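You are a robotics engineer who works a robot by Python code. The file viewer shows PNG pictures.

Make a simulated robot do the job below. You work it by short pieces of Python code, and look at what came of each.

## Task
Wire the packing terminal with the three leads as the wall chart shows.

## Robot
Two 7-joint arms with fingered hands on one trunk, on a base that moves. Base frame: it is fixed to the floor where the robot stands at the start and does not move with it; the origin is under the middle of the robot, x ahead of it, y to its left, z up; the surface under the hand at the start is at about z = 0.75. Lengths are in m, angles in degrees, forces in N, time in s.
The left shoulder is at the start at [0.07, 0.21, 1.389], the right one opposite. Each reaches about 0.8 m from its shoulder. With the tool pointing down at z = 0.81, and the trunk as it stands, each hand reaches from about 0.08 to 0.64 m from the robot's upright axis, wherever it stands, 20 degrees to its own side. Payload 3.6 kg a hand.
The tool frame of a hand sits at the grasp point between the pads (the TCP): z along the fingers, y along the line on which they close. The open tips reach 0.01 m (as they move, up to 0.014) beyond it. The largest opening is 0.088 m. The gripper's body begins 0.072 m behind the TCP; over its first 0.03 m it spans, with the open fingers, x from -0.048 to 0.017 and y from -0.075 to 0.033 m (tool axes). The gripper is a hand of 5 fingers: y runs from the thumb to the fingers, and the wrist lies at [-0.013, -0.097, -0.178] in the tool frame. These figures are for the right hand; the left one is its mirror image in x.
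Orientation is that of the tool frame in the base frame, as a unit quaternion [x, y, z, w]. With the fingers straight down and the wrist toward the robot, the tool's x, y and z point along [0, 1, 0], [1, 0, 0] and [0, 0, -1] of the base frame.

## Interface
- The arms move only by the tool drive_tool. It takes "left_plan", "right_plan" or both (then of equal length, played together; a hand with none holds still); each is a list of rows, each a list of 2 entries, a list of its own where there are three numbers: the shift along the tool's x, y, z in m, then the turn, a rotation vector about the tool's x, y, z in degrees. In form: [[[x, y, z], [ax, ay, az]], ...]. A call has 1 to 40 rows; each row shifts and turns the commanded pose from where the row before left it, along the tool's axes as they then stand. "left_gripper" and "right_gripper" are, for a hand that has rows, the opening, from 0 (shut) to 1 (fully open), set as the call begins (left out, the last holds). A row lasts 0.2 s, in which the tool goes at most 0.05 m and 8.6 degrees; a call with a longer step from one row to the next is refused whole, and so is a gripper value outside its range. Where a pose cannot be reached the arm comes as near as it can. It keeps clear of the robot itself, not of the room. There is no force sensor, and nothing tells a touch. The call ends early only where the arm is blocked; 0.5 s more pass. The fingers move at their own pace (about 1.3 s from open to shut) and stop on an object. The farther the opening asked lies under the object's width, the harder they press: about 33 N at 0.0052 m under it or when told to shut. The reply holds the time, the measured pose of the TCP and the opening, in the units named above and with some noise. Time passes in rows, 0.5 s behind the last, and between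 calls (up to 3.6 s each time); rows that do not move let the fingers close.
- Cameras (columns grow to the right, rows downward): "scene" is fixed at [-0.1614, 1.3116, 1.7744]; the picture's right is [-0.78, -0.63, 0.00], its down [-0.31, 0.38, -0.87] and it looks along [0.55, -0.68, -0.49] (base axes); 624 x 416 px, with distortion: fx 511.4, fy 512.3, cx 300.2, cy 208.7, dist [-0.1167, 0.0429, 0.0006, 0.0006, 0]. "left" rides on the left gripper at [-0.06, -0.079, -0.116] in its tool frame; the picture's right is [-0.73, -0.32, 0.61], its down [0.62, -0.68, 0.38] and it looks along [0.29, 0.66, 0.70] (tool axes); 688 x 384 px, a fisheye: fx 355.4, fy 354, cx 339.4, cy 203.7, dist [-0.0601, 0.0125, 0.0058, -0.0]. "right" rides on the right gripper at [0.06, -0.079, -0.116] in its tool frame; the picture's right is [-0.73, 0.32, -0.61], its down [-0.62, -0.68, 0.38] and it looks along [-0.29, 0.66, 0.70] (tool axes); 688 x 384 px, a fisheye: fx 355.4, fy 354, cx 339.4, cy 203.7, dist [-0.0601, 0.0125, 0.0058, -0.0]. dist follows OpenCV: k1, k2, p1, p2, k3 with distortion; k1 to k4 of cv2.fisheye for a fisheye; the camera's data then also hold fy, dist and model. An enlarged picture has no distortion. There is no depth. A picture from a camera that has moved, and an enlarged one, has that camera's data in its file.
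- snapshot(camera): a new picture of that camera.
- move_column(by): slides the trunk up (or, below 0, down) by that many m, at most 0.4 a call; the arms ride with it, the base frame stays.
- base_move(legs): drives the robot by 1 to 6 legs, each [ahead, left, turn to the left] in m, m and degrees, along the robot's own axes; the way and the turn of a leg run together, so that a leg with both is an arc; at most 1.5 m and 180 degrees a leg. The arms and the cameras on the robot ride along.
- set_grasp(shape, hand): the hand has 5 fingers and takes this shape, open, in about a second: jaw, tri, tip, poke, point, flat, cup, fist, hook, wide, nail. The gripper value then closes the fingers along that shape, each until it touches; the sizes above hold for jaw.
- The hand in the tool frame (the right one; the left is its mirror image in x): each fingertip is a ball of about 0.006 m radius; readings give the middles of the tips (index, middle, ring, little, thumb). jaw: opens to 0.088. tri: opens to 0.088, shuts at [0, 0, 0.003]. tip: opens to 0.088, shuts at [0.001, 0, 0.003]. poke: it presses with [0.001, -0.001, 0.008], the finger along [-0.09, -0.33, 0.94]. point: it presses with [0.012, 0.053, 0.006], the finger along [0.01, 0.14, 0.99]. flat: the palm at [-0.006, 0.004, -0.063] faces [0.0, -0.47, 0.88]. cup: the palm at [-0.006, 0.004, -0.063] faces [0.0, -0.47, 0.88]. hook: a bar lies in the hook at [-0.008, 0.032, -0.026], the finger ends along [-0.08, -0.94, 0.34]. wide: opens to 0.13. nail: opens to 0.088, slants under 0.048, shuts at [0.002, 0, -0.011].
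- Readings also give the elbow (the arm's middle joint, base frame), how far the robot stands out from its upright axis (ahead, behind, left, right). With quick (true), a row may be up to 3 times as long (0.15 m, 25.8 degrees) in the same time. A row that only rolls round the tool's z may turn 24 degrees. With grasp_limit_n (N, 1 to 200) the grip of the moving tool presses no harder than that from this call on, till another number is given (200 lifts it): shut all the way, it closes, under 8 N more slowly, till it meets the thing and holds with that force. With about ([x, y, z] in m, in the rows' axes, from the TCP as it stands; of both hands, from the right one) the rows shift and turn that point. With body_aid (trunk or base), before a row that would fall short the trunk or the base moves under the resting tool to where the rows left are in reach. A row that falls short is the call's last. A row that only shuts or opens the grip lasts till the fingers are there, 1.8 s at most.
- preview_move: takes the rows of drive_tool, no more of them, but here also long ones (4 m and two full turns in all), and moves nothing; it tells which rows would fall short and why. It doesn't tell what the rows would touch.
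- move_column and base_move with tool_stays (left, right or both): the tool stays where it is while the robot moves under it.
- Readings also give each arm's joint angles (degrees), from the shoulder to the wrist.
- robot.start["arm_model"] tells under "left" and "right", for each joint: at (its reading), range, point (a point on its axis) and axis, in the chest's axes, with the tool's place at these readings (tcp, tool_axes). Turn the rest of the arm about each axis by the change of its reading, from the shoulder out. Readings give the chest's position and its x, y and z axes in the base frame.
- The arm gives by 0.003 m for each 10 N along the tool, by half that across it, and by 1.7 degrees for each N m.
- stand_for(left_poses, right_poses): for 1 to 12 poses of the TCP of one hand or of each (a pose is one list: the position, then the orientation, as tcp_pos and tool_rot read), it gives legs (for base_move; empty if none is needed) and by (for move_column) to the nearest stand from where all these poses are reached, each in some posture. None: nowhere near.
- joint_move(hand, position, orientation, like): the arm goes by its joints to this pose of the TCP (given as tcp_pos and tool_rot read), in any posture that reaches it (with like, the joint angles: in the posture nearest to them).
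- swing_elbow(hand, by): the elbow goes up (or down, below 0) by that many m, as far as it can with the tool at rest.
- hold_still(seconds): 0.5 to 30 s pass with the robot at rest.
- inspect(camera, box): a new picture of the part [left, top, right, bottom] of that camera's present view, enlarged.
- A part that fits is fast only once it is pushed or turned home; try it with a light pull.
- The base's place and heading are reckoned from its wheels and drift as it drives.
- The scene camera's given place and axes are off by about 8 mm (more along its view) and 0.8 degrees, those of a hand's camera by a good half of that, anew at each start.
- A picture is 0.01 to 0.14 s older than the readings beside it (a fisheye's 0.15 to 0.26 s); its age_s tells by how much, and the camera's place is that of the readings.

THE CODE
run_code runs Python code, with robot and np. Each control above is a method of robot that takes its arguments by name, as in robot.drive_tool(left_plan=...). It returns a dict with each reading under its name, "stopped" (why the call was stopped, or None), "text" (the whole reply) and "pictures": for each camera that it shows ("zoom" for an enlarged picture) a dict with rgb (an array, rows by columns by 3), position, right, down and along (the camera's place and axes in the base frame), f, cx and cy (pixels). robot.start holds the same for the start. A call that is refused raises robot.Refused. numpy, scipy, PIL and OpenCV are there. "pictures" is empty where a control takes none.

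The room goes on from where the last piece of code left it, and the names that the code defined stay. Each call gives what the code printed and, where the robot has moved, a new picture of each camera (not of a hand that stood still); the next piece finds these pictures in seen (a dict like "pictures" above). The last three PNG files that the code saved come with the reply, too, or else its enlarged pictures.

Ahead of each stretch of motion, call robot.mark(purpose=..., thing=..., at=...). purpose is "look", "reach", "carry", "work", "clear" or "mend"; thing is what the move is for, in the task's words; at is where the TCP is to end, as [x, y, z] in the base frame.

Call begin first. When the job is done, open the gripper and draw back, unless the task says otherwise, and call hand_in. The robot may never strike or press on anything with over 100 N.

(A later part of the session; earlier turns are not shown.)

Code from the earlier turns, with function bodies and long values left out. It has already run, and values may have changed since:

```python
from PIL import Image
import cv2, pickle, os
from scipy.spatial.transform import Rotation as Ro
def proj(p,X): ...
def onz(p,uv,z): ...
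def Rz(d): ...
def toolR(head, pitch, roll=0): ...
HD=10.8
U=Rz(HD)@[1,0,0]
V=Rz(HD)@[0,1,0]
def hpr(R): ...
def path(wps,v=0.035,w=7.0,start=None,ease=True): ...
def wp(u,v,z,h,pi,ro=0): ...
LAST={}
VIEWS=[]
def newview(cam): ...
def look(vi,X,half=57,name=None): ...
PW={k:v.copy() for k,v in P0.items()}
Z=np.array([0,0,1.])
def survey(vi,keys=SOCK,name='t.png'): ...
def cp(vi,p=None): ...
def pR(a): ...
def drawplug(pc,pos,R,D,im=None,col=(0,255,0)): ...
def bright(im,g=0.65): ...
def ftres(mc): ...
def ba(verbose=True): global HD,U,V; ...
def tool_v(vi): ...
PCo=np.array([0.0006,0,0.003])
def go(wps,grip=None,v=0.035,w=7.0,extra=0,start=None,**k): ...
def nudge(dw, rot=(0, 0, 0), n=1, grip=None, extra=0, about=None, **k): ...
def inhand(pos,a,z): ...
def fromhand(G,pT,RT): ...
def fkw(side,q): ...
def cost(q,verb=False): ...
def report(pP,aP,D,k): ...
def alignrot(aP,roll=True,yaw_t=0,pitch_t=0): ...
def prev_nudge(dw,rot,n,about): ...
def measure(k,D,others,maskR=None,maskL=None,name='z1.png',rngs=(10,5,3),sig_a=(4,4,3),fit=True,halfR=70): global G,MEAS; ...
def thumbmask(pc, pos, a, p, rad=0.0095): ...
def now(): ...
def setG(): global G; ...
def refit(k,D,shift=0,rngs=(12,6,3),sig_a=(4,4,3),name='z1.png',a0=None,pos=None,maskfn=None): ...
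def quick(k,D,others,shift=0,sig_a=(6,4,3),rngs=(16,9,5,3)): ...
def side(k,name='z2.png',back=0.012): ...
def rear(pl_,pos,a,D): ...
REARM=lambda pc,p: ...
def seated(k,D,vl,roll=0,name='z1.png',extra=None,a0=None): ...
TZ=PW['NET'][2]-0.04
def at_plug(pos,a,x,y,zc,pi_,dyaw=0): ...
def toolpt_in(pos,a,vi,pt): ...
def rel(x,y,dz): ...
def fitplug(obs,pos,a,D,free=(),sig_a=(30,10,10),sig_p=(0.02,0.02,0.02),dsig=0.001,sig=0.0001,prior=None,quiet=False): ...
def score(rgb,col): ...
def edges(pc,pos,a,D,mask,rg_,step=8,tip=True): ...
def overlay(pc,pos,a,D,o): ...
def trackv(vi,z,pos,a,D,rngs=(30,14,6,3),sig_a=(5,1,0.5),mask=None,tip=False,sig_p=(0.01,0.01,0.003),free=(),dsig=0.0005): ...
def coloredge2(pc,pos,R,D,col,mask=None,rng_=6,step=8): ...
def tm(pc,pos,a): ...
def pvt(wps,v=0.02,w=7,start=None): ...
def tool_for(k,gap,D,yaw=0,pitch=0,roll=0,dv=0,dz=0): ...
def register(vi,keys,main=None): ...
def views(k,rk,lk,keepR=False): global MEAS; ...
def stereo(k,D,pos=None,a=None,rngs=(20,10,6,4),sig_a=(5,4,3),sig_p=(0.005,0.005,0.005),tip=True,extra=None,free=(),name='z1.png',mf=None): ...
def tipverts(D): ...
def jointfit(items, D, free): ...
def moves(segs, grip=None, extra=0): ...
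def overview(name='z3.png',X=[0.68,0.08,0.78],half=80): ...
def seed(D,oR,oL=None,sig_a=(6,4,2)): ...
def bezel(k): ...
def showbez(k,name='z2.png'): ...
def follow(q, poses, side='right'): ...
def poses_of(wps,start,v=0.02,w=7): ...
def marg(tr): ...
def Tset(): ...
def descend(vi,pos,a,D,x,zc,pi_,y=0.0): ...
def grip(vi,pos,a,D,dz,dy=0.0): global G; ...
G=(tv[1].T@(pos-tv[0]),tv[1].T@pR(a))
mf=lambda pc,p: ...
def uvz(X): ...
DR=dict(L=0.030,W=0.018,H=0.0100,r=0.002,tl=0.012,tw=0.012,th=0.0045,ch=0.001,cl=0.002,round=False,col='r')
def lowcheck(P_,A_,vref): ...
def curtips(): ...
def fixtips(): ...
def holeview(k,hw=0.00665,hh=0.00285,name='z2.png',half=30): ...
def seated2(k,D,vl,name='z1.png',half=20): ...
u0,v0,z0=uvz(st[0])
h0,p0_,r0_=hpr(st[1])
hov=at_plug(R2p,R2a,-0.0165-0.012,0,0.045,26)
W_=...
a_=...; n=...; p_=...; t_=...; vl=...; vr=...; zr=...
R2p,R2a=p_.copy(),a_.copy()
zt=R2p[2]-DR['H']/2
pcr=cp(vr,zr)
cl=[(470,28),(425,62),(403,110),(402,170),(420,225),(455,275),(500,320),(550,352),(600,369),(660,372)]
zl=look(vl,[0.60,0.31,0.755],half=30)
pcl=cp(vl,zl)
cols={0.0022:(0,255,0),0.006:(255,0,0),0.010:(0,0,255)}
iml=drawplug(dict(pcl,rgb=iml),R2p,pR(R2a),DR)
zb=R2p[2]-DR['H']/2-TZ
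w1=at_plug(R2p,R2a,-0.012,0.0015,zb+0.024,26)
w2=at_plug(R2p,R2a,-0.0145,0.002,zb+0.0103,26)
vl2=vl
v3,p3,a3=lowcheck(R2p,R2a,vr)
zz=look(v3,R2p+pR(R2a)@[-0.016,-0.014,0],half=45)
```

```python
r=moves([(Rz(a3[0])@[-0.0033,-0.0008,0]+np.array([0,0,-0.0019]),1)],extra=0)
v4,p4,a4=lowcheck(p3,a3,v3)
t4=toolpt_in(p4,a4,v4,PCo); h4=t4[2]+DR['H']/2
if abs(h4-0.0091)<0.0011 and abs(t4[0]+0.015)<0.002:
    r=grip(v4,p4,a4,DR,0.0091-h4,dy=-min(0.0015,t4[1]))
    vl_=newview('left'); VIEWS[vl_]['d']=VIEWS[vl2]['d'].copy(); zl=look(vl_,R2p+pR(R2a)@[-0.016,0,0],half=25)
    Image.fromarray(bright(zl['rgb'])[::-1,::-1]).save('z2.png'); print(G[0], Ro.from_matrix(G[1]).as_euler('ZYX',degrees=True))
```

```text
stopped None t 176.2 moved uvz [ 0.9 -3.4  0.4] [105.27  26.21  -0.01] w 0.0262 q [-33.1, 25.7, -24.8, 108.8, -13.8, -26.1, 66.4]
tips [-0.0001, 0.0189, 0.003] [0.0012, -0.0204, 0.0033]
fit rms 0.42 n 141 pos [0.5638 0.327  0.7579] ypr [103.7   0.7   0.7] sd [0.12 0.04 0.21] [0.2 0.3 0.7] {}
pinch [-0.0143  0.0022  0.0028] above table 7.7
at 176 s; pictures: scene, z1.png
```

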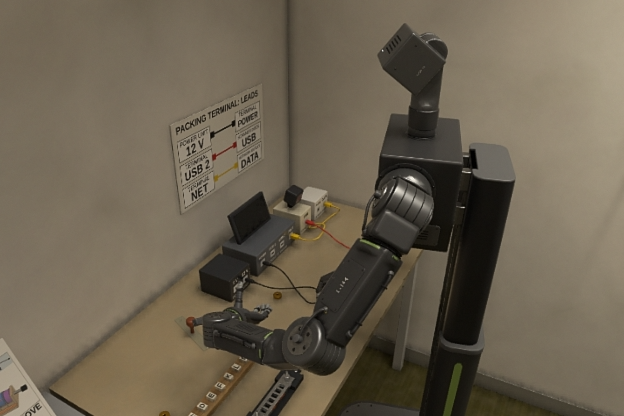

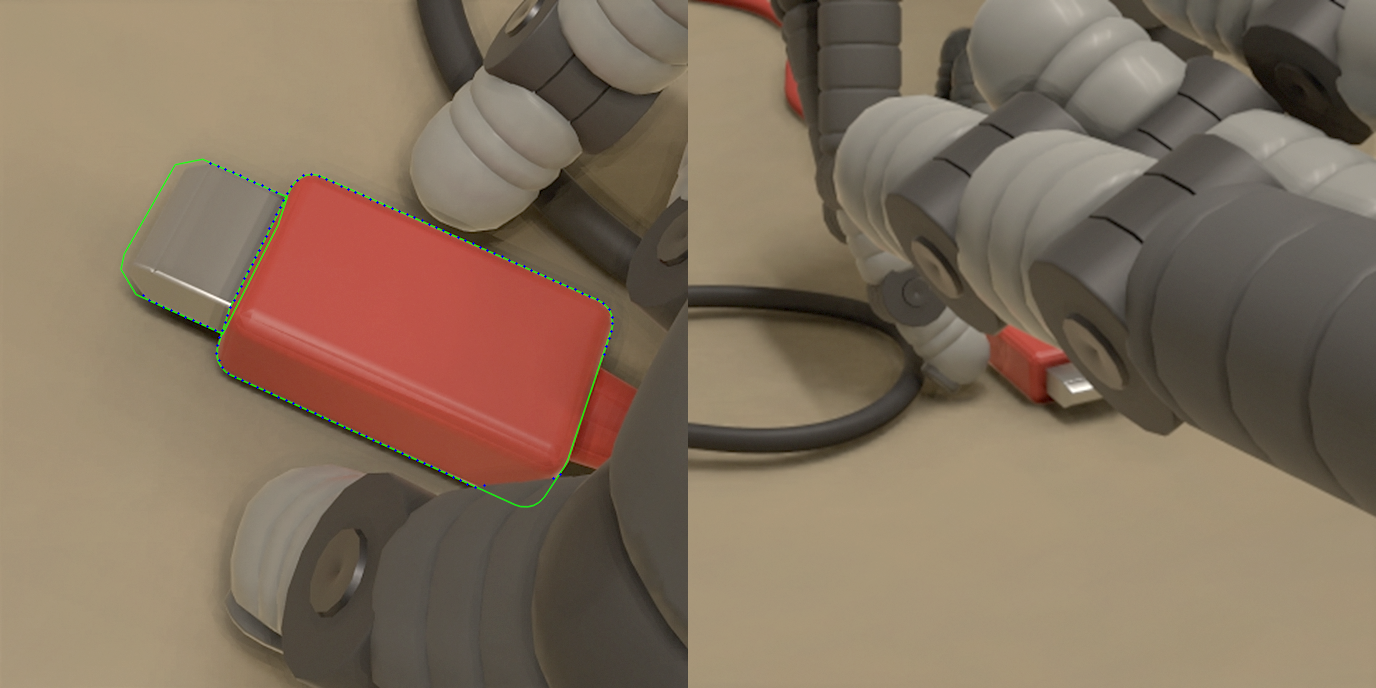

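```python
r=grip(v4,p4,a4,DR,0.0010,dy=-0.0012)
vl_=newview('left'); VIEWS[vl_]['d']=VIEWS[vl2]['d'].copy(); zl=look(vl_,R2p+pR(R2a)@[-0.016,0,0],half=25)
Image.fromarray(bright(zl['rgb'])[::-1,::-1]).save('z2.png'); print(G[0], Ro.from_matrix(G[1]).as_euler('ZYX',degrees=True))
```

```text
stopped None t 178.0 moved uvz [ 2.   0.2 -2.1] [105.27  26.11  -0.02] w 0.009 q [-32.5, 27.0, -25.8, 108.9, -15.1, -26.5, 68.9]
tips [0.001, 0.0106, 0.0026] [0.0, -0.0126, 0.0016]
fit rms 0.60 n 86 pos [0.5614 0.3283 0.7562] ypr [105.5   0.2   2.7] sd [0.21 0.07 0.4 ] [0.3 0.5 1.3] {}
pinch in plug frame [-0.016  -0.0013  0.0024]
[ 0.0139 -0.0016  0.0122] [  -1.1077  -26.2081 -176.7123]
at 178 s; pictures: scene, right, z1.png, z2.png
```

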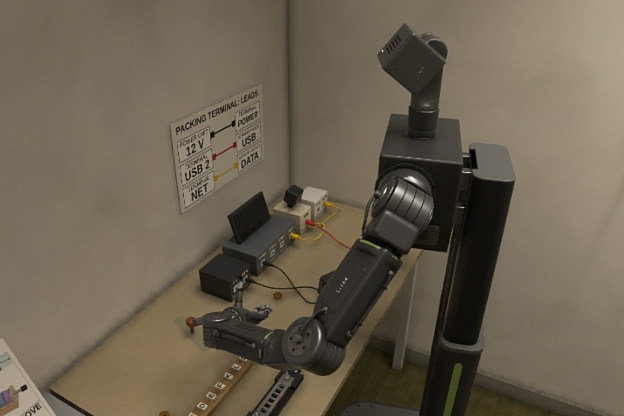

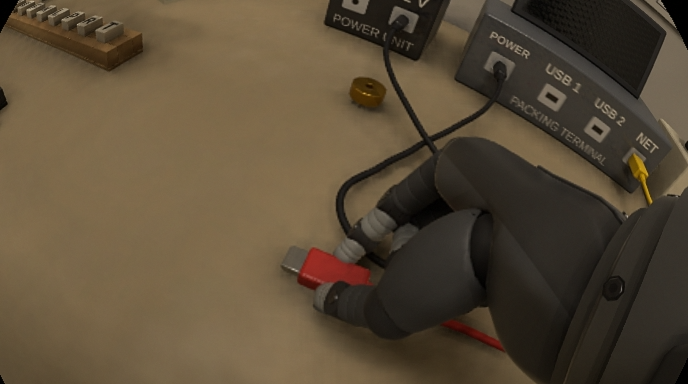

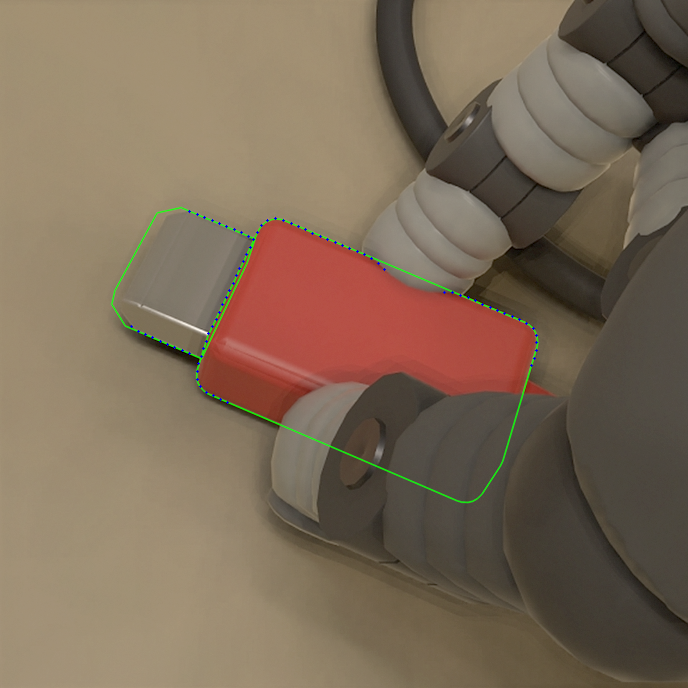

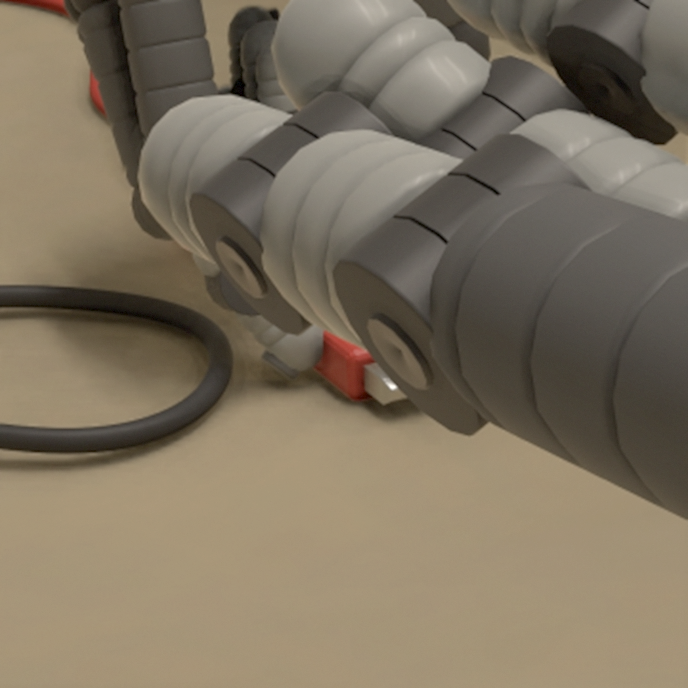

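```python
st=now(); q0=LAST['r']['right_joint angles']; u0,v0,z0=uvz(st[0]); h0,p0_,r0_=hpr(st[1])
endw=tool_for('USB2',0.02,DR,roll=2); print(endw,uvz(endw[:3]))
W2=[wp(u0,v0-0.002,z0+0.025,h0-1,26,0), wp(0.655,0.18,z0+0.06,90,26,0), wp(0.725,0.135,z0+0.07,60,26,0), wp(0.775,0.065,z0+0.06,30,26,0), wp(0.803,0.024,0.803,14,26,endw[5]), endw]
tr=follow(q0,poses_of(W2,st,0.02,6.5)); m=marg(tr); print(len(tr),m[0].round(0),round(m[2],1),tr[-1][0].round(0))
tr2=follow(tr[-1][0],poses_of([tool_for('USB2',-0.02,DR,yaw=-9)],(np.array(endw[:3]),toolR(*endw[3:])),0.01,6)); print(marg(tr2)[0].round(0),tr2[-1][0].round(0))
n,t_=pvt(W2,0.02,6.5); print(n,t_)
if 'every' in t_ and m[0].min()>5 and marg(tr2)[0].min()>3:
    robot.mark(purpose='carry',thing='second red plug to TERMINAL USB 2',at=[float(a) for a in endw[:3]])
    r=go(W2,v=0.02,w=6.5,extra=2)
    z=robot.inspect(camera='scene',box=[230,195,380,320])['pictures']['zoom']; Image.fromarray(bright(z['rgb'])).resize((1100,int(1100*z['rgb'].shape[0]/z['rgb'].shape[1]))).save('z2.png')
```

```text
[np.float64(0.8075231268239396), np.float64(0.1787967909262961), np.float64(0.7953248108242532), np.float64(10.197456520998458), np.float64(26.226222248826083), np.float64(-0.7983606171198003)] [0.8269 0.0187 0.7953]
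19 [ 30.  14. 121.  22. 114.  13.  61.] 5.5 [ -2.  -9.  13.  90. -50. -68. 111.]
[ 65.  14. 132.  55. 107.   7.  51.] [ 10.  -9.  15.  76. -57. -74. 121.]
19 every row is in reach
stopped None t 182.8 tcp [0.8082 0.1777 0.7949] [10.14 25.82 -0.71] read [0.8065, 0.1789, 0.7941] w 0.0124 q [-3.2, 1.9, 2.3, 90.2, -41.7, -76.4, 118.5] chest 1.2996
tips [0.001, 0.0106, 0.0026] [0.0, -0.0126, 0.0016]
at 183 s; pictures: scene, right, z2.png
```

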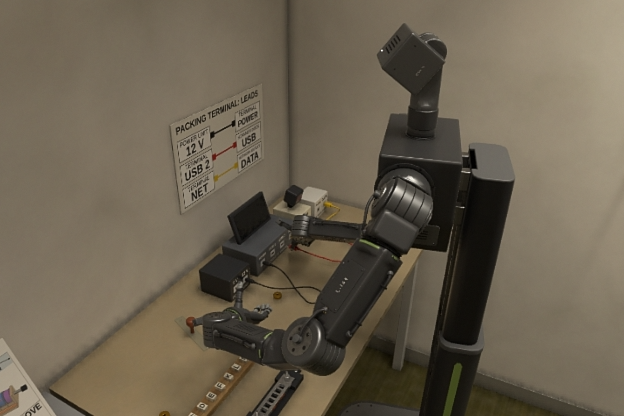

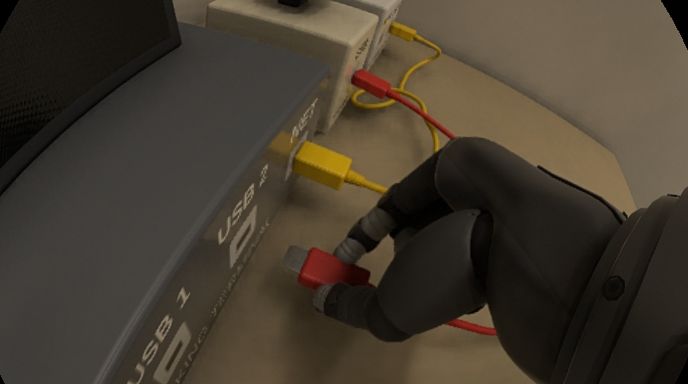

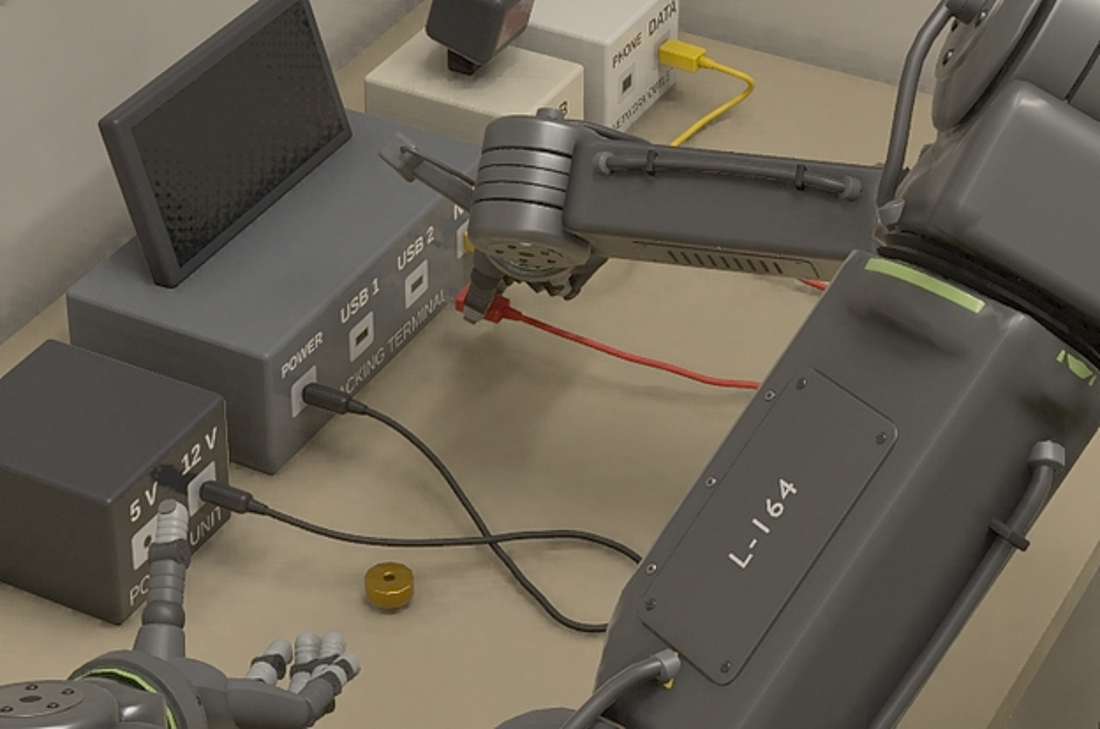

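```python
views('USB2',['USB2','USB1'],['5V','USB1','USB2','PHONE'])
pP,aP,tip,d=stereo('USB2',DR,rngs=(30,20,10,6,4),sig_a=(8,6,4))
zh=holeview('USB2'); setG()
st=now(); q0=LAST['r']['right_joint angles']
Wt=[tool_for('USB2',0.003,DR),tool_for('USB2',-0.008,DR,dv=0.002),tool_for('USB2',-0.019,DR,yaw=-10,dv=0.004)]
print(Wt); print(robot.preview_move(right_plan=path(Wt,v=0.005,w=4))['text'][:600])
tr=follow(q0,poses_of(Wt,st,0.005,4)); print(np.array([q for q,e in tr]).round(0)); print(LAST['r']['right_elbow'] if 'right_elbow' in LAST['r'] else LAST['r'].keys())
```

```text
139 ['USB2', 'USB1']
reg right ['USB2', 'USB1'] [0.44 0.5  0.22] [ 0.05 -0.05 -0.18] rms 0.30
140 ['5V', 'USB1', 'USB2']
reg left ['5V', 'USB1', 'USB2'] [-0.11  0.55  1.42] [ 0.09  0.03 -0.05] rms 0.72
fit rms 0.49 n 151 pos [0.8249 0.1832 0.7902] ypr [12.2 -2.2 -0.3] sd [0.02 0.05 0.06] [0.2 0.2 0.4] {}
gap body-face 30.02 mm
to go (mm): u 20.02 v 0.08 z -0.08  yaw err 1.0 pitch -2.2 roll -0.3
hole corners [[298.0, 398.0], [407.0, 235.0], [403.0, 287.0], [296.0, 448.0]] centre [352.7 339.9]
[[np.float64(0.8243220690813106), np.float64(0.18216168066720798), np.float64(0.795715267919794), np.float64(9.345336571130986), np.float64(23.552229596789456), np.float64(-0.525947068201882)], [np.float64(0.8347247249921038), np.float64(0.18625860024191757), np.float64(0.795715267919794), np.float64(9.345336571130986), np.float64(23.552229596789456), np.float64(-0.525947068201882)], [np.float64(0.8443983426227069), np.float64(0.1951436363687613), np.float64(0.795715267919794), np.float64(-0.6546634288690285), np.float64(23.55222959678946), np.float64(-0.525947068201882)]]
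every row is in reach
right fingertips at the last pose, as now bent (base frame): [[0.844, 0.186, 0.793], [0.816, 0.198, 0.838], [0.801, 0.2, 0.838], [0.789, 0.201, 0.837], [0.843, 0.209, 0.793]]
[[ -3.   2.   2.  90. -42. -77. 118.]
 [ -1.   2.   3.  89. -41. -78. 117.]
 [  0.   2.   3.  87. -41. -78. 117.]
 [  1.   2.   3.  86. -41. -79. 117.]
 [  2.   2.   3.  85. -41. -78. 117.]
 [  3.   2.   3.  84. -41. -78. 117.]
 [  4.   2.   3.  83. -41. -79. 118.]
 [  6.   1.   3.  80. -43. -80. 120.]
 [  9.  -2.   7.  77. -47. -81. 122.]
 [ 10.  -4.   9.  76. -49. -81. 122.]]
[0.4351, 0.143, 0.9929]
at 183 s; pictures: scene, z1.png, z2.png
```

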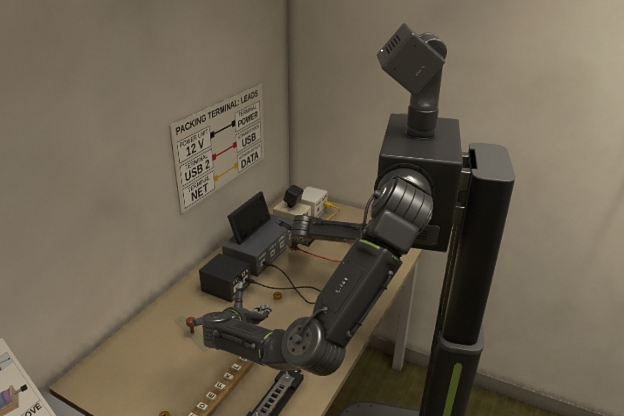

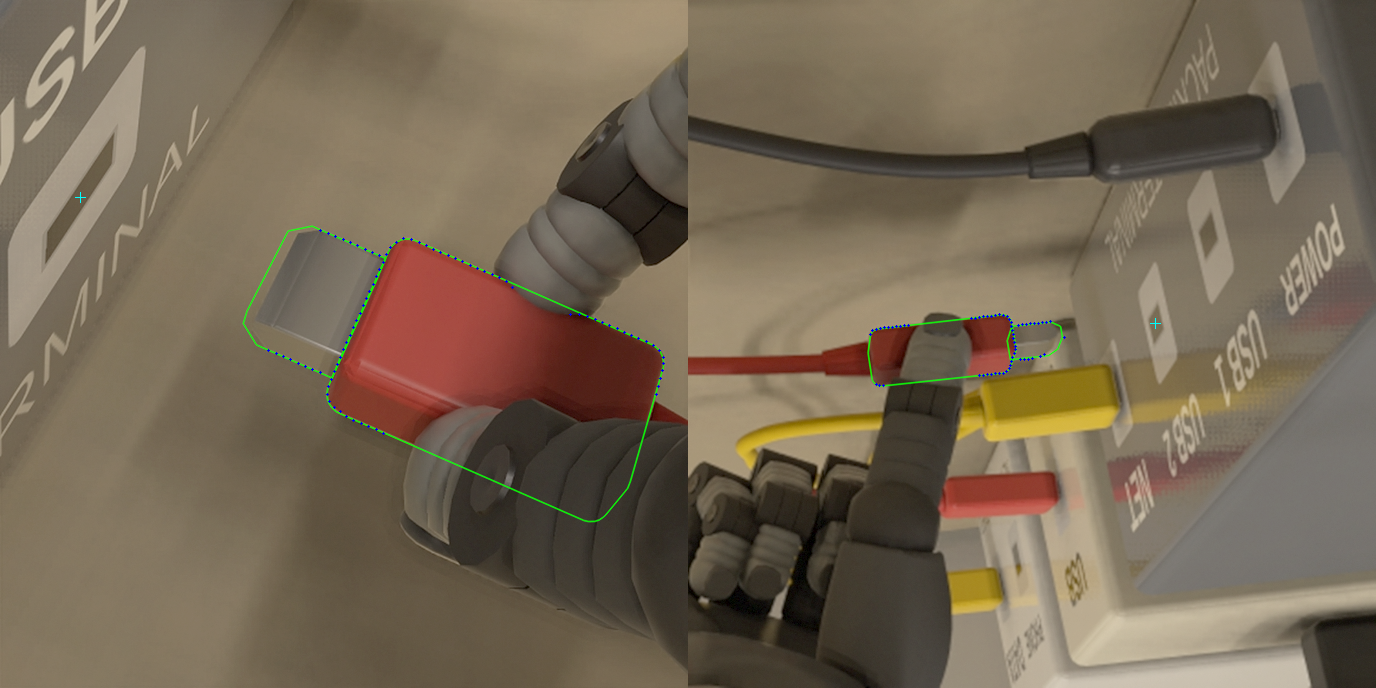

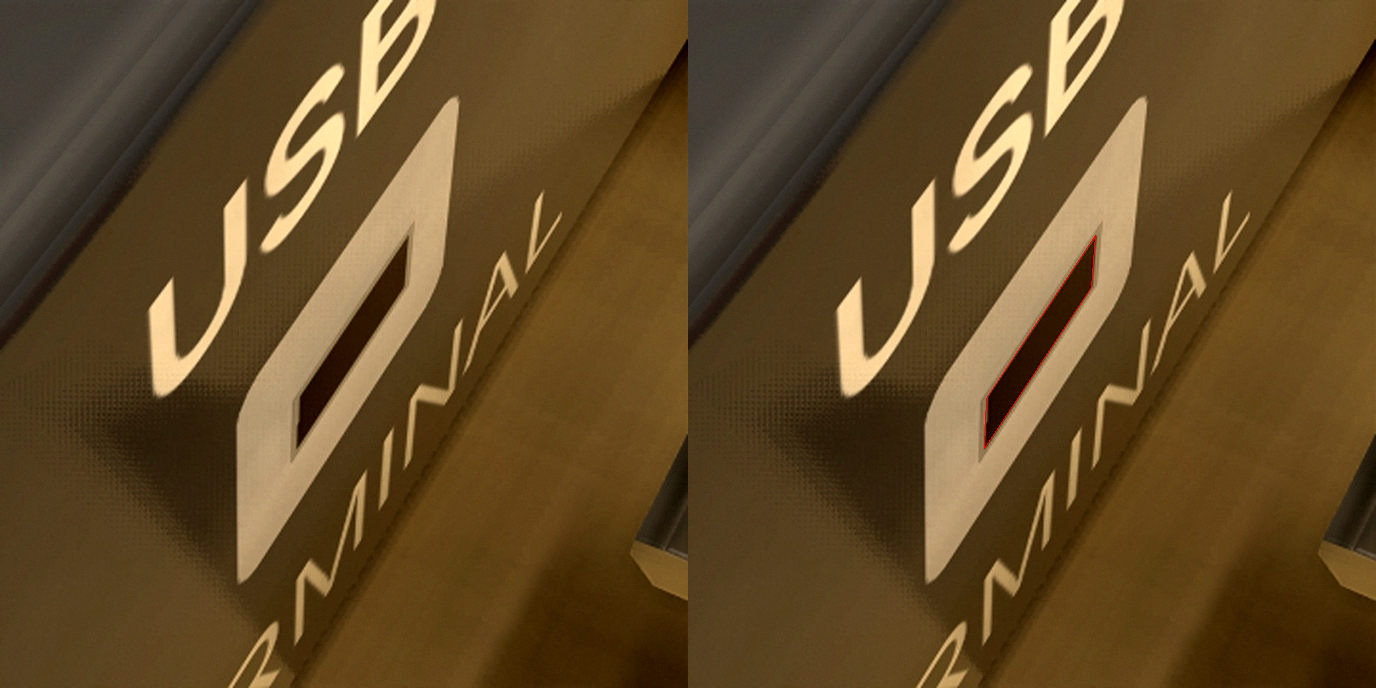

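```python
rot=alignrot(aP,pitch_t=-1.5); dw=d-0.0025*U
t_=prev_nudge(dw,rot,3,tip); print(t_)
if 'every' in t_:
    robot.mark(purpose='carry',thing='second red plug to TERMINAL USB 2',at=[float(a) for a in tool_for('USB2',0.0025,DR)[:3]])
    r=nudge(dw,rot,3,about=tip,extra=1)
    views('USB2',['USB2','USB1'],['5V','USB1','USB2','PHONE'])
    pP,aP,tip,d=stereo('USB2',DR,rngs=(30,20,10,6,4),sig_a=(8,6,4))
    zh=holeview('USB2')
```

```text
every row is in reach
stopped None t 183.9 tcp [0.8223 0.1811 0.7953] [ 9.24 25.04 -0.59] read [0.8243, 0.1824, 0.7935] w 0.0119 q [0.6, 1.9, 2.9, 86.4, -41.6, -77.0, 118.1]
tips [0.0009, 0.0098, 0.0028] [0.0, -0.0126, 0.0016]
141 ['USB1']
reg right ['USB1'] [-0.94 -0.34 -0.13] [ 0.01 -0.05  0.03] rms 0.27
142 ['5V', 'USB1', 'USB2']
reg left ['5V', 'USB1', 'USB2'] [-0.01  0.89  1.68] [ 0.13  0.04 -0.04] rms 1.00
fit rms 0.83 n 161 pos [0.8406 0.1861 0.7903] ypr [10.9 -1.4  0. ] sd [0.03 0.05 0.07] [0.2 0.2 0.5] {}
gap body-face 14.03 mm
to go (mm): u 4.03 v 0.50 z 0.04  yaw err -0.3 pitch -1.4 roll 0.0
hole corners [[314.0, 402.0], [405.0, 231.0], [394.0, 279.0], [304.0, 448.0]] centre [355.5 337.8]
at 184 s; pictures: scene, right, z1.png, z2.png
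```

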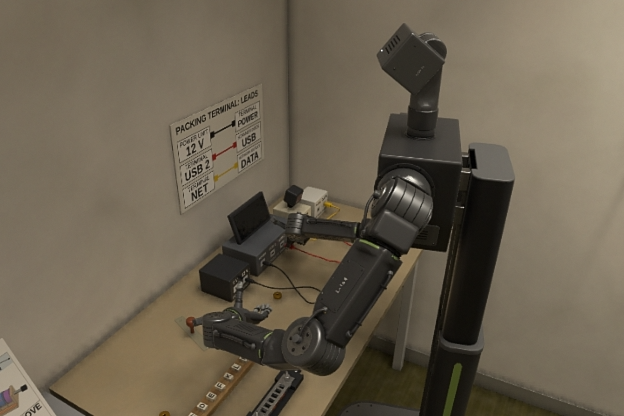

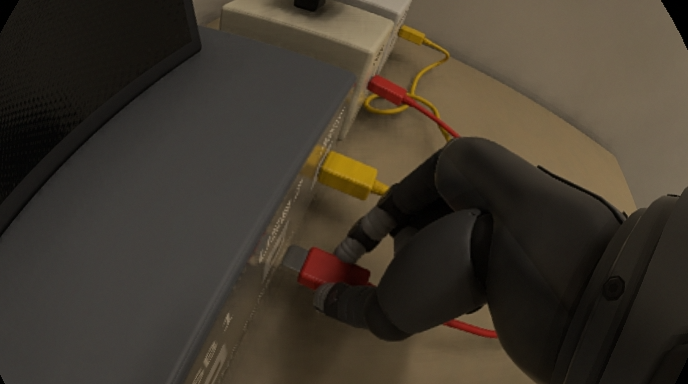

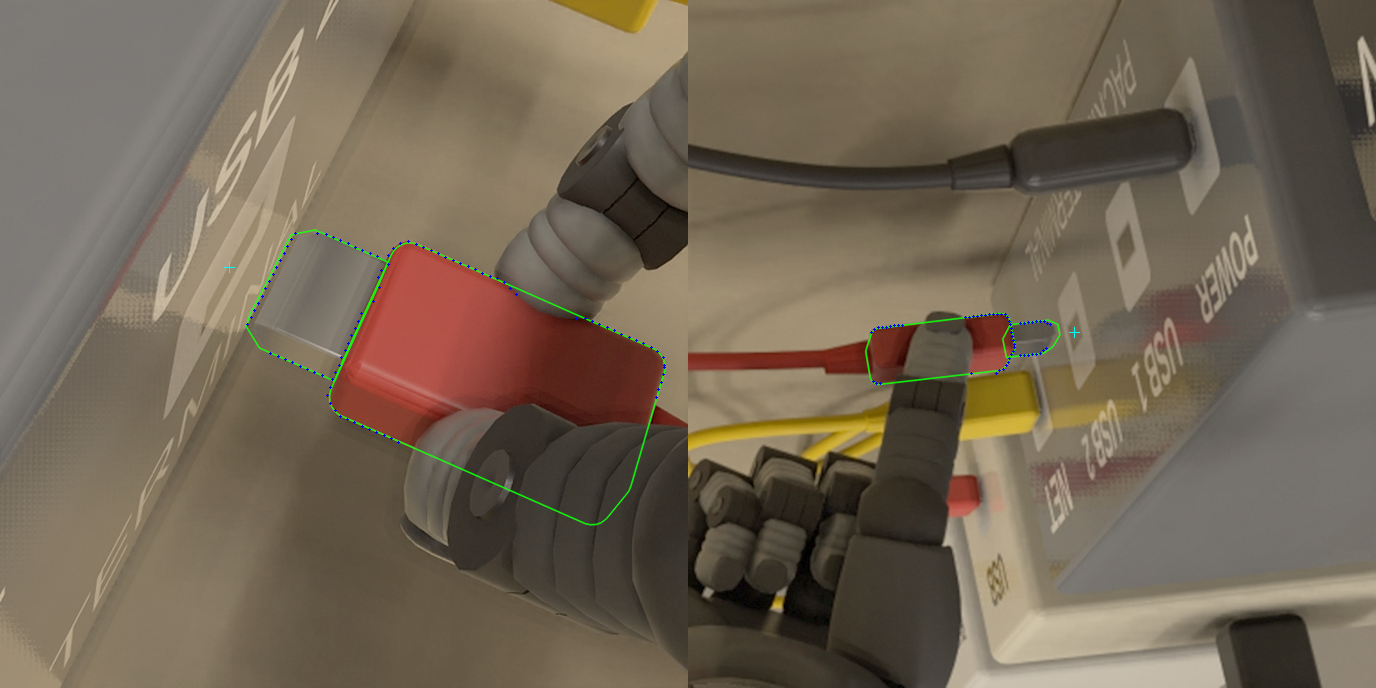

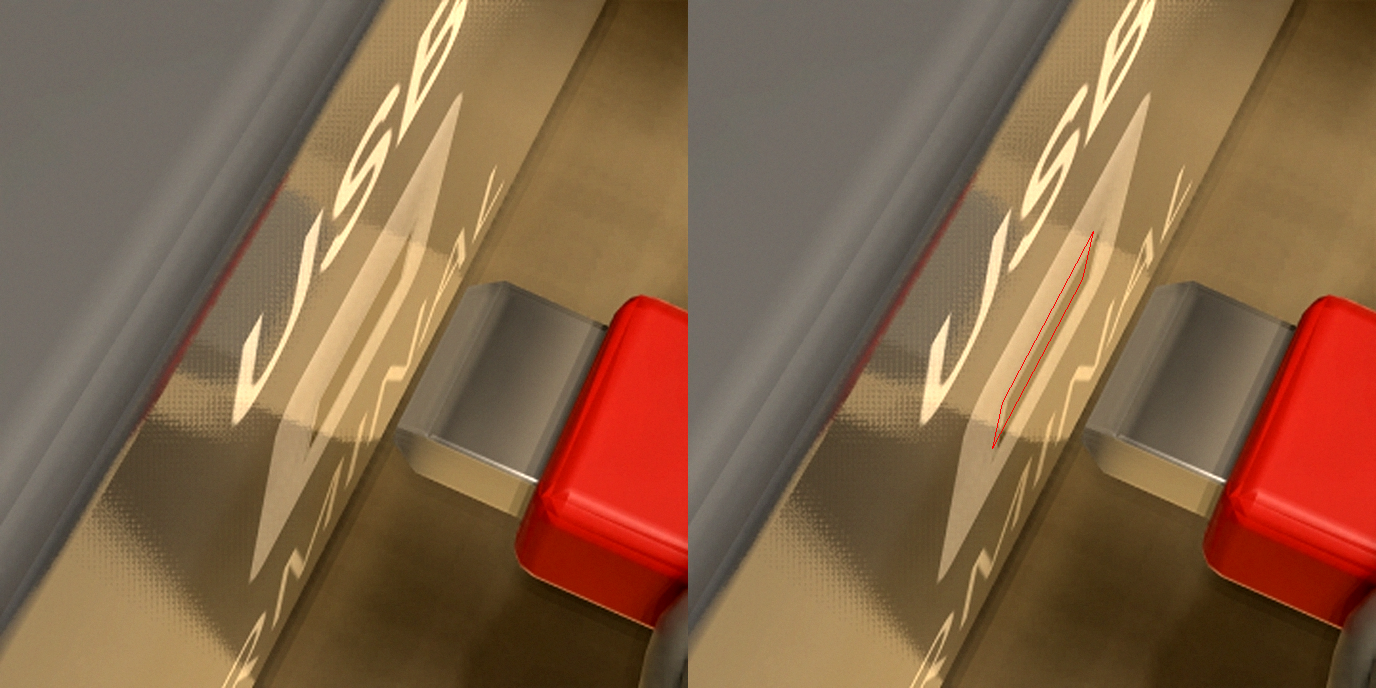

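```python
setG()
robot.mark(purpose='work',thing='push red plug into TERMINAL USB 2',at=[float(a) for a in tool_for('USB2',-0.010,DR)[:3]])
r=moves([(0.0062*U+0.0005*V,2),(0.0055*U+0.002*V-0.0008*Z,2)],extra=0)
views('USB2',['USB2','USB1'],['5V','USB1'],keepR=True)
pP,aP,tip,d=stereo('USB2',DR,pos=PW['USB2']-0.005*U,a=[HD,0,0],rngs=(40,25,15,10,6,4),sig_a=(8,6,3),tip=False)
side('USB2')
```

```text
stopped None t 185.4 moved uvz [10.   1.7 -0.2] [ 9.16 24.86 -0.58] w 0.011 q [2.9, 1.9, 3.1, 83.8, -41.7, -76.8, 118.2]
tips [0.0003, 0.011, 0.003] [-0.0019, -0.0108, 0.0017]
144 ['5V', 'USB1']
reg left ['5V', 'USB1'] [-0.18  0.6   1.43] [ 0.04 -0.02 -0.02] rms 0.80
fit rms 0.42 n 91 pos [0.8485 0.1895 0.7911] ypr [14.8 -2.9  0.3] sd [0.05 0.07 0.09] [0.3 0.3 0.6] {}
gap body-face 5.66 mm
to go (mm): u -4.31 v -1.93 z -1.06  yaw err 3.6 pitch -2.9 roll 0.3
at 186 s; pictures: scene, right, z1.png, z2.png
```

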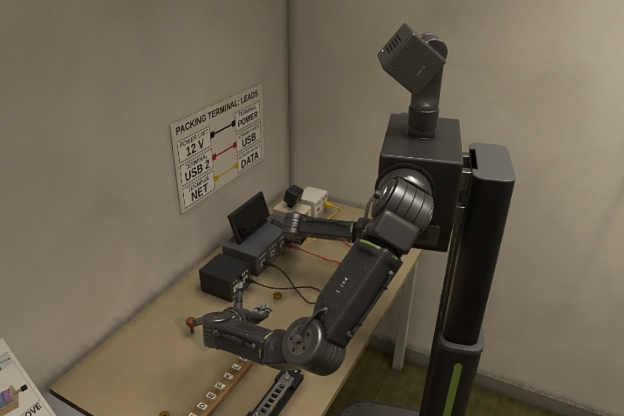

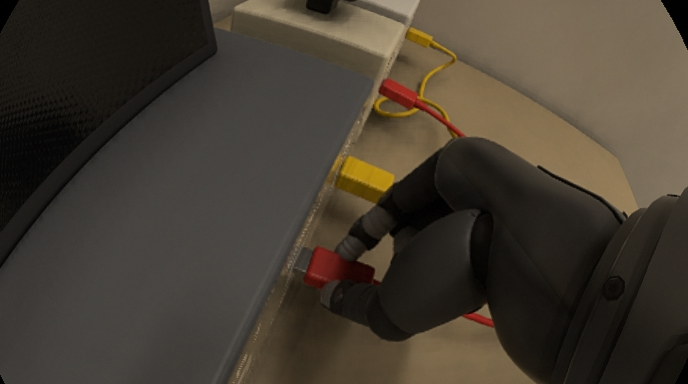

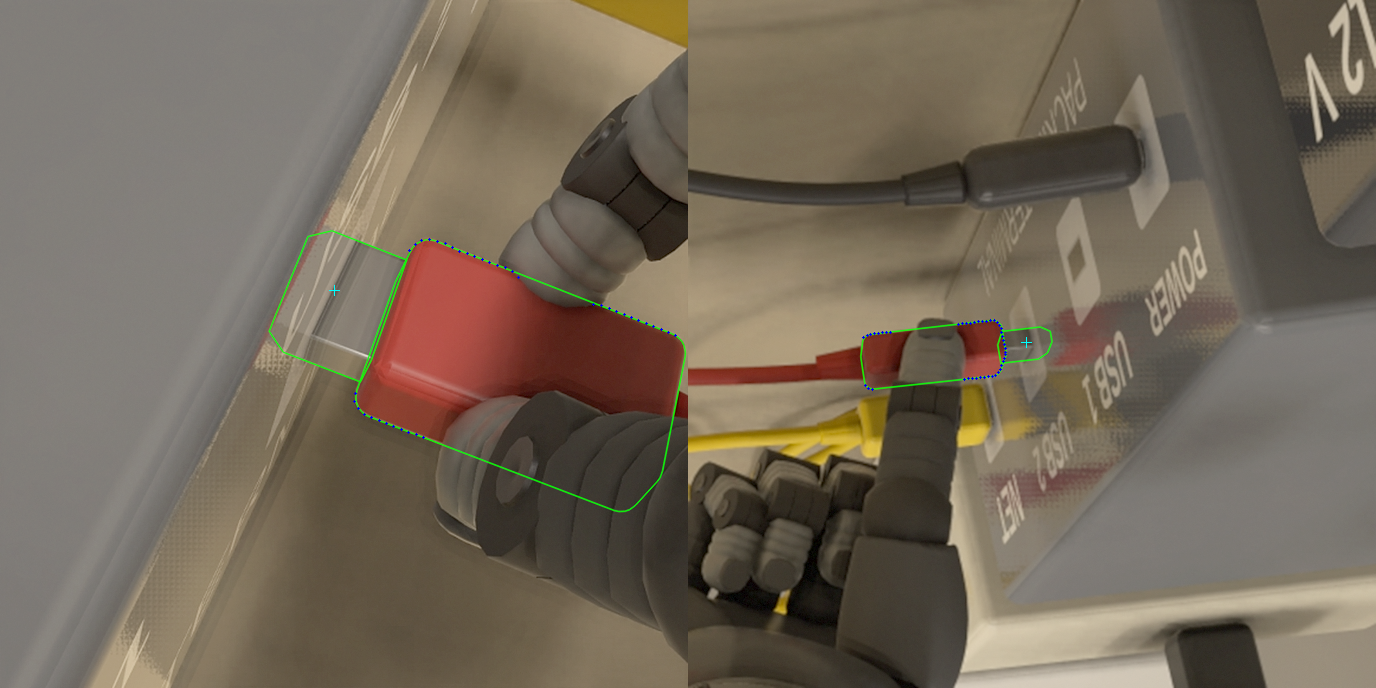

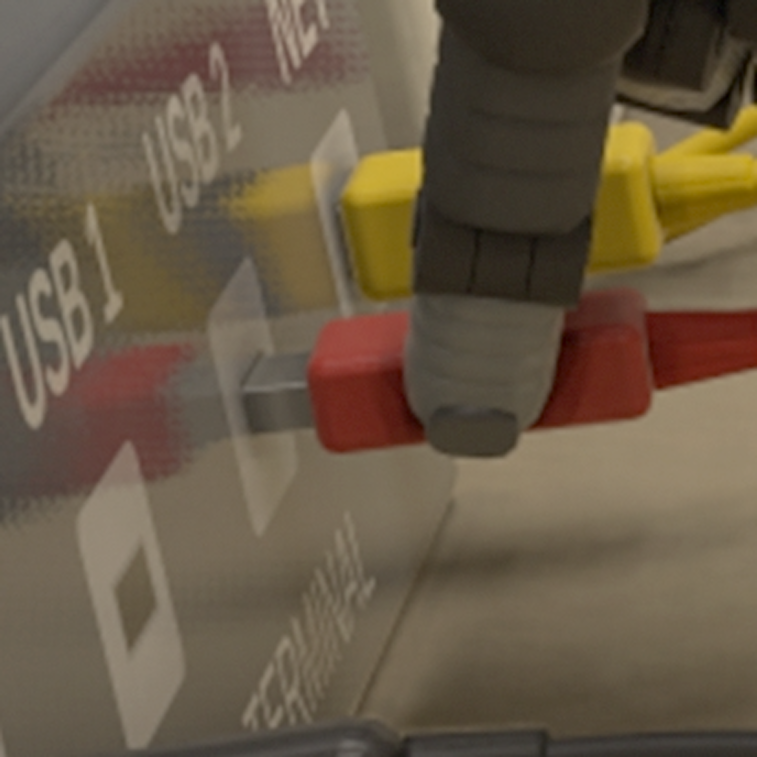

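```python
piv=PW['USB2']+0.002*U; dw=0.0108*U+0.0025*V-0.0006*Z; rot=[0,0,-10]
t_=prev_nudge(dw,rot,5,piv); print(t_)
if 'every' in t_:
    r=nudge(dw,rot,5,about=piv)
    views('USB2',['USB2','USB1'],['5V','USB1'],keepR=True)
    seated2('USB2',DR,MEAS['vl'],half=25)
    side('USB2')
```

```text
every row is in reach
stopped None t 187.2 tcp [0.8397 0.194  0.7951] [-1.13 24.97 -0.61] read [0.8407, 0.1948, 0.7932] w 0.0158 q [9.5, -2.3, 6.1, 76.0, -47.5, -81.4, 125.2]
tips [0.0, 0.0176, 0.0035] [-0.0019, -0.0041, -0.0012]
146 ['5V']
reg left ['5V'] [ 0.75  0.28 -0.27] [-0.03  0.17  0.05] rms 0.68
fit rms 0.35 n 85 pos [0.8545 0.1893 0.7912] ypr [10.8 -0.6  3.1] sd [0.13 0.2  0.09] [0.6 0.3 0.4] {}
USB2 gap -0.19 mm dz 0.64
at 187 s; pictures: scene, right, z1.png, z2.png
```

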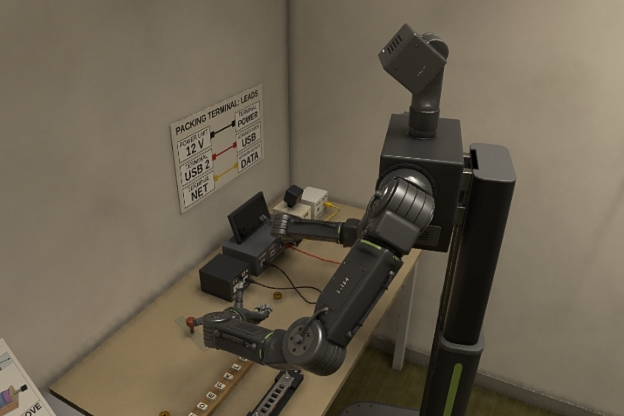

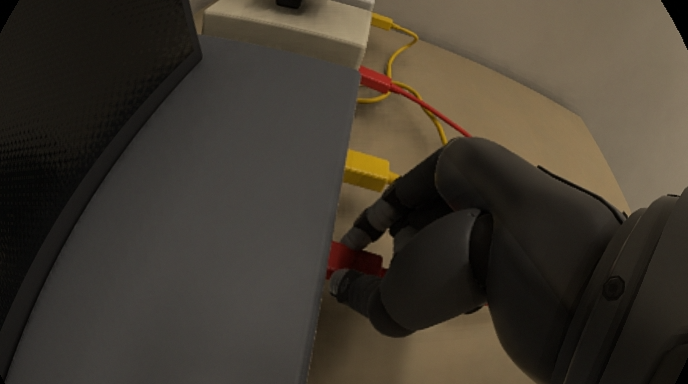

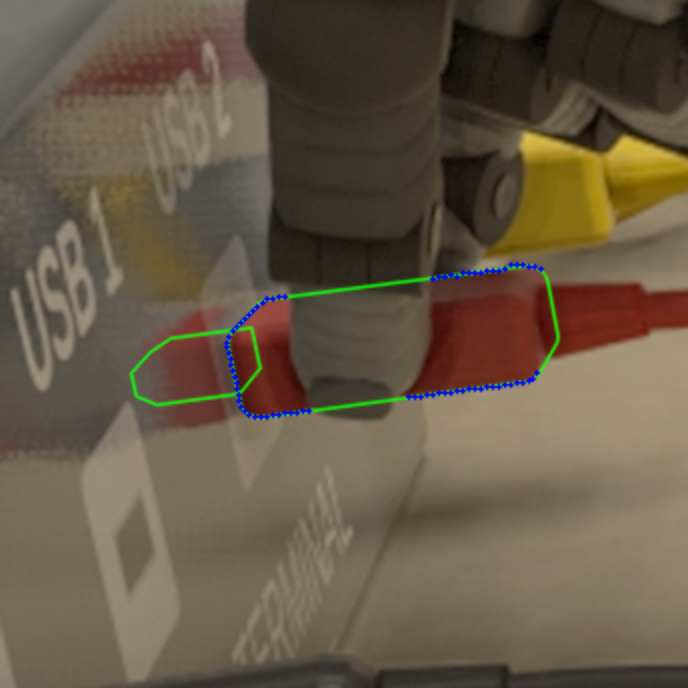

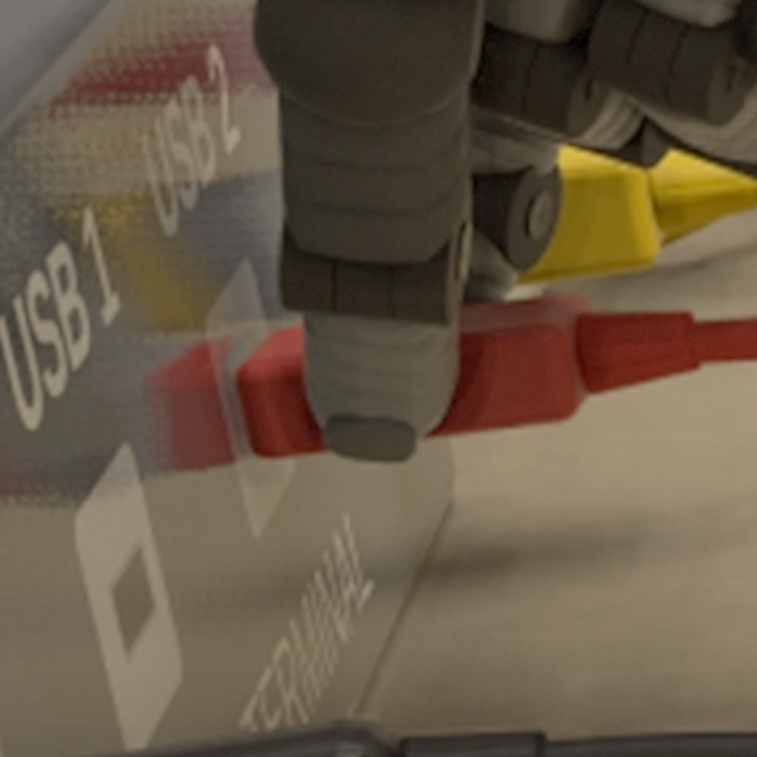

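```python
p0,_=now()
robot.mark(purpose='work',thing='light pull on red plug in TERMINAL USB 2',at=[float(a) for a in p0-0.005*U])
t_=prev_nudge(-0.0105*U-0.0025*V,[0,0,5],3,None); print(t_)
if 'every' in t_:
    r=nudge(-0.0105*U-0.0025*V,[0,0,5],3)
    vl=newview('left'); survey(vl,['5V','USB1'],name='t3.png'); register(vl,['5V','USB1'],'USB1')
    if os.path.exists('t3.png'): os.remove('t3.png')
    seated2('USB2',DR,vl,half=25); MEAS['vl']=vl; side('USB2')
```

```text
Traceback (most recent call last):
  File "code158", line 3, in <module>
    t_=prev_nudge(-0.0105*U-0.0025*V,[0,0,5],3,None); print(t_)
  File "code40", line 19, in prev_nudge
    poses.append((c+Q@(p-c)+np.array(dw)*i/n,Q@R))
                       ~^~
TypeError: unsupported operand type(s) for -: 'float' and 'NoneType'
at 187 s; pictures: none, as the robot has not moved
```

```python
t_=prev_nudge(-0.0105*U-0.0025*V,[0,0,5],3,p0); print(t_)
if 'every' in t_:
    r=nudge(-0.0105*U-0.0025*V,[0,0,5],3)
    vl=newview('left'); survey(vl,['5V','USB1'],name='t3.png'); register(vl,['5V','USB1'],'USB1')
    if os.path.exists('t3.png'): os.remove('t3.png')
    seated2('USB2',DR,vl,half=25); MEAS['vl']=vl; side('USB2')
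```

```text
every row is in reach
stopped None t 188.4 tcp [0.8351 0.1915 0.7947] [ 4.67 25.15 -0.65] read [0.8359, 0.1917, 0.7935] w 0.0154 q [5.2, -0.2, 3.9, 81.3, -44.7, -79.1, 121.7]
tips [0.0007, 0.0154, 0.0029] [0.0007, -0.0072, 0.0015]
147 ['5V', 'USB1']
reg left ['5V', 'USB1'] [ 0.87  0.3  -0.09] [0.07 0.07 0.03] rms 0.52
fit rms 0.37 n 87 pos [0.8542 0.1893 0.7905] ypr [10.7 -0.9  3.8] sd [0.12 0.2  0.09] [0.6 0.3 0.4] {}
USB2 gap 0.07 mm dz 0.00
at 188 s; pictures: scene, right, z1.png, z2.png
```

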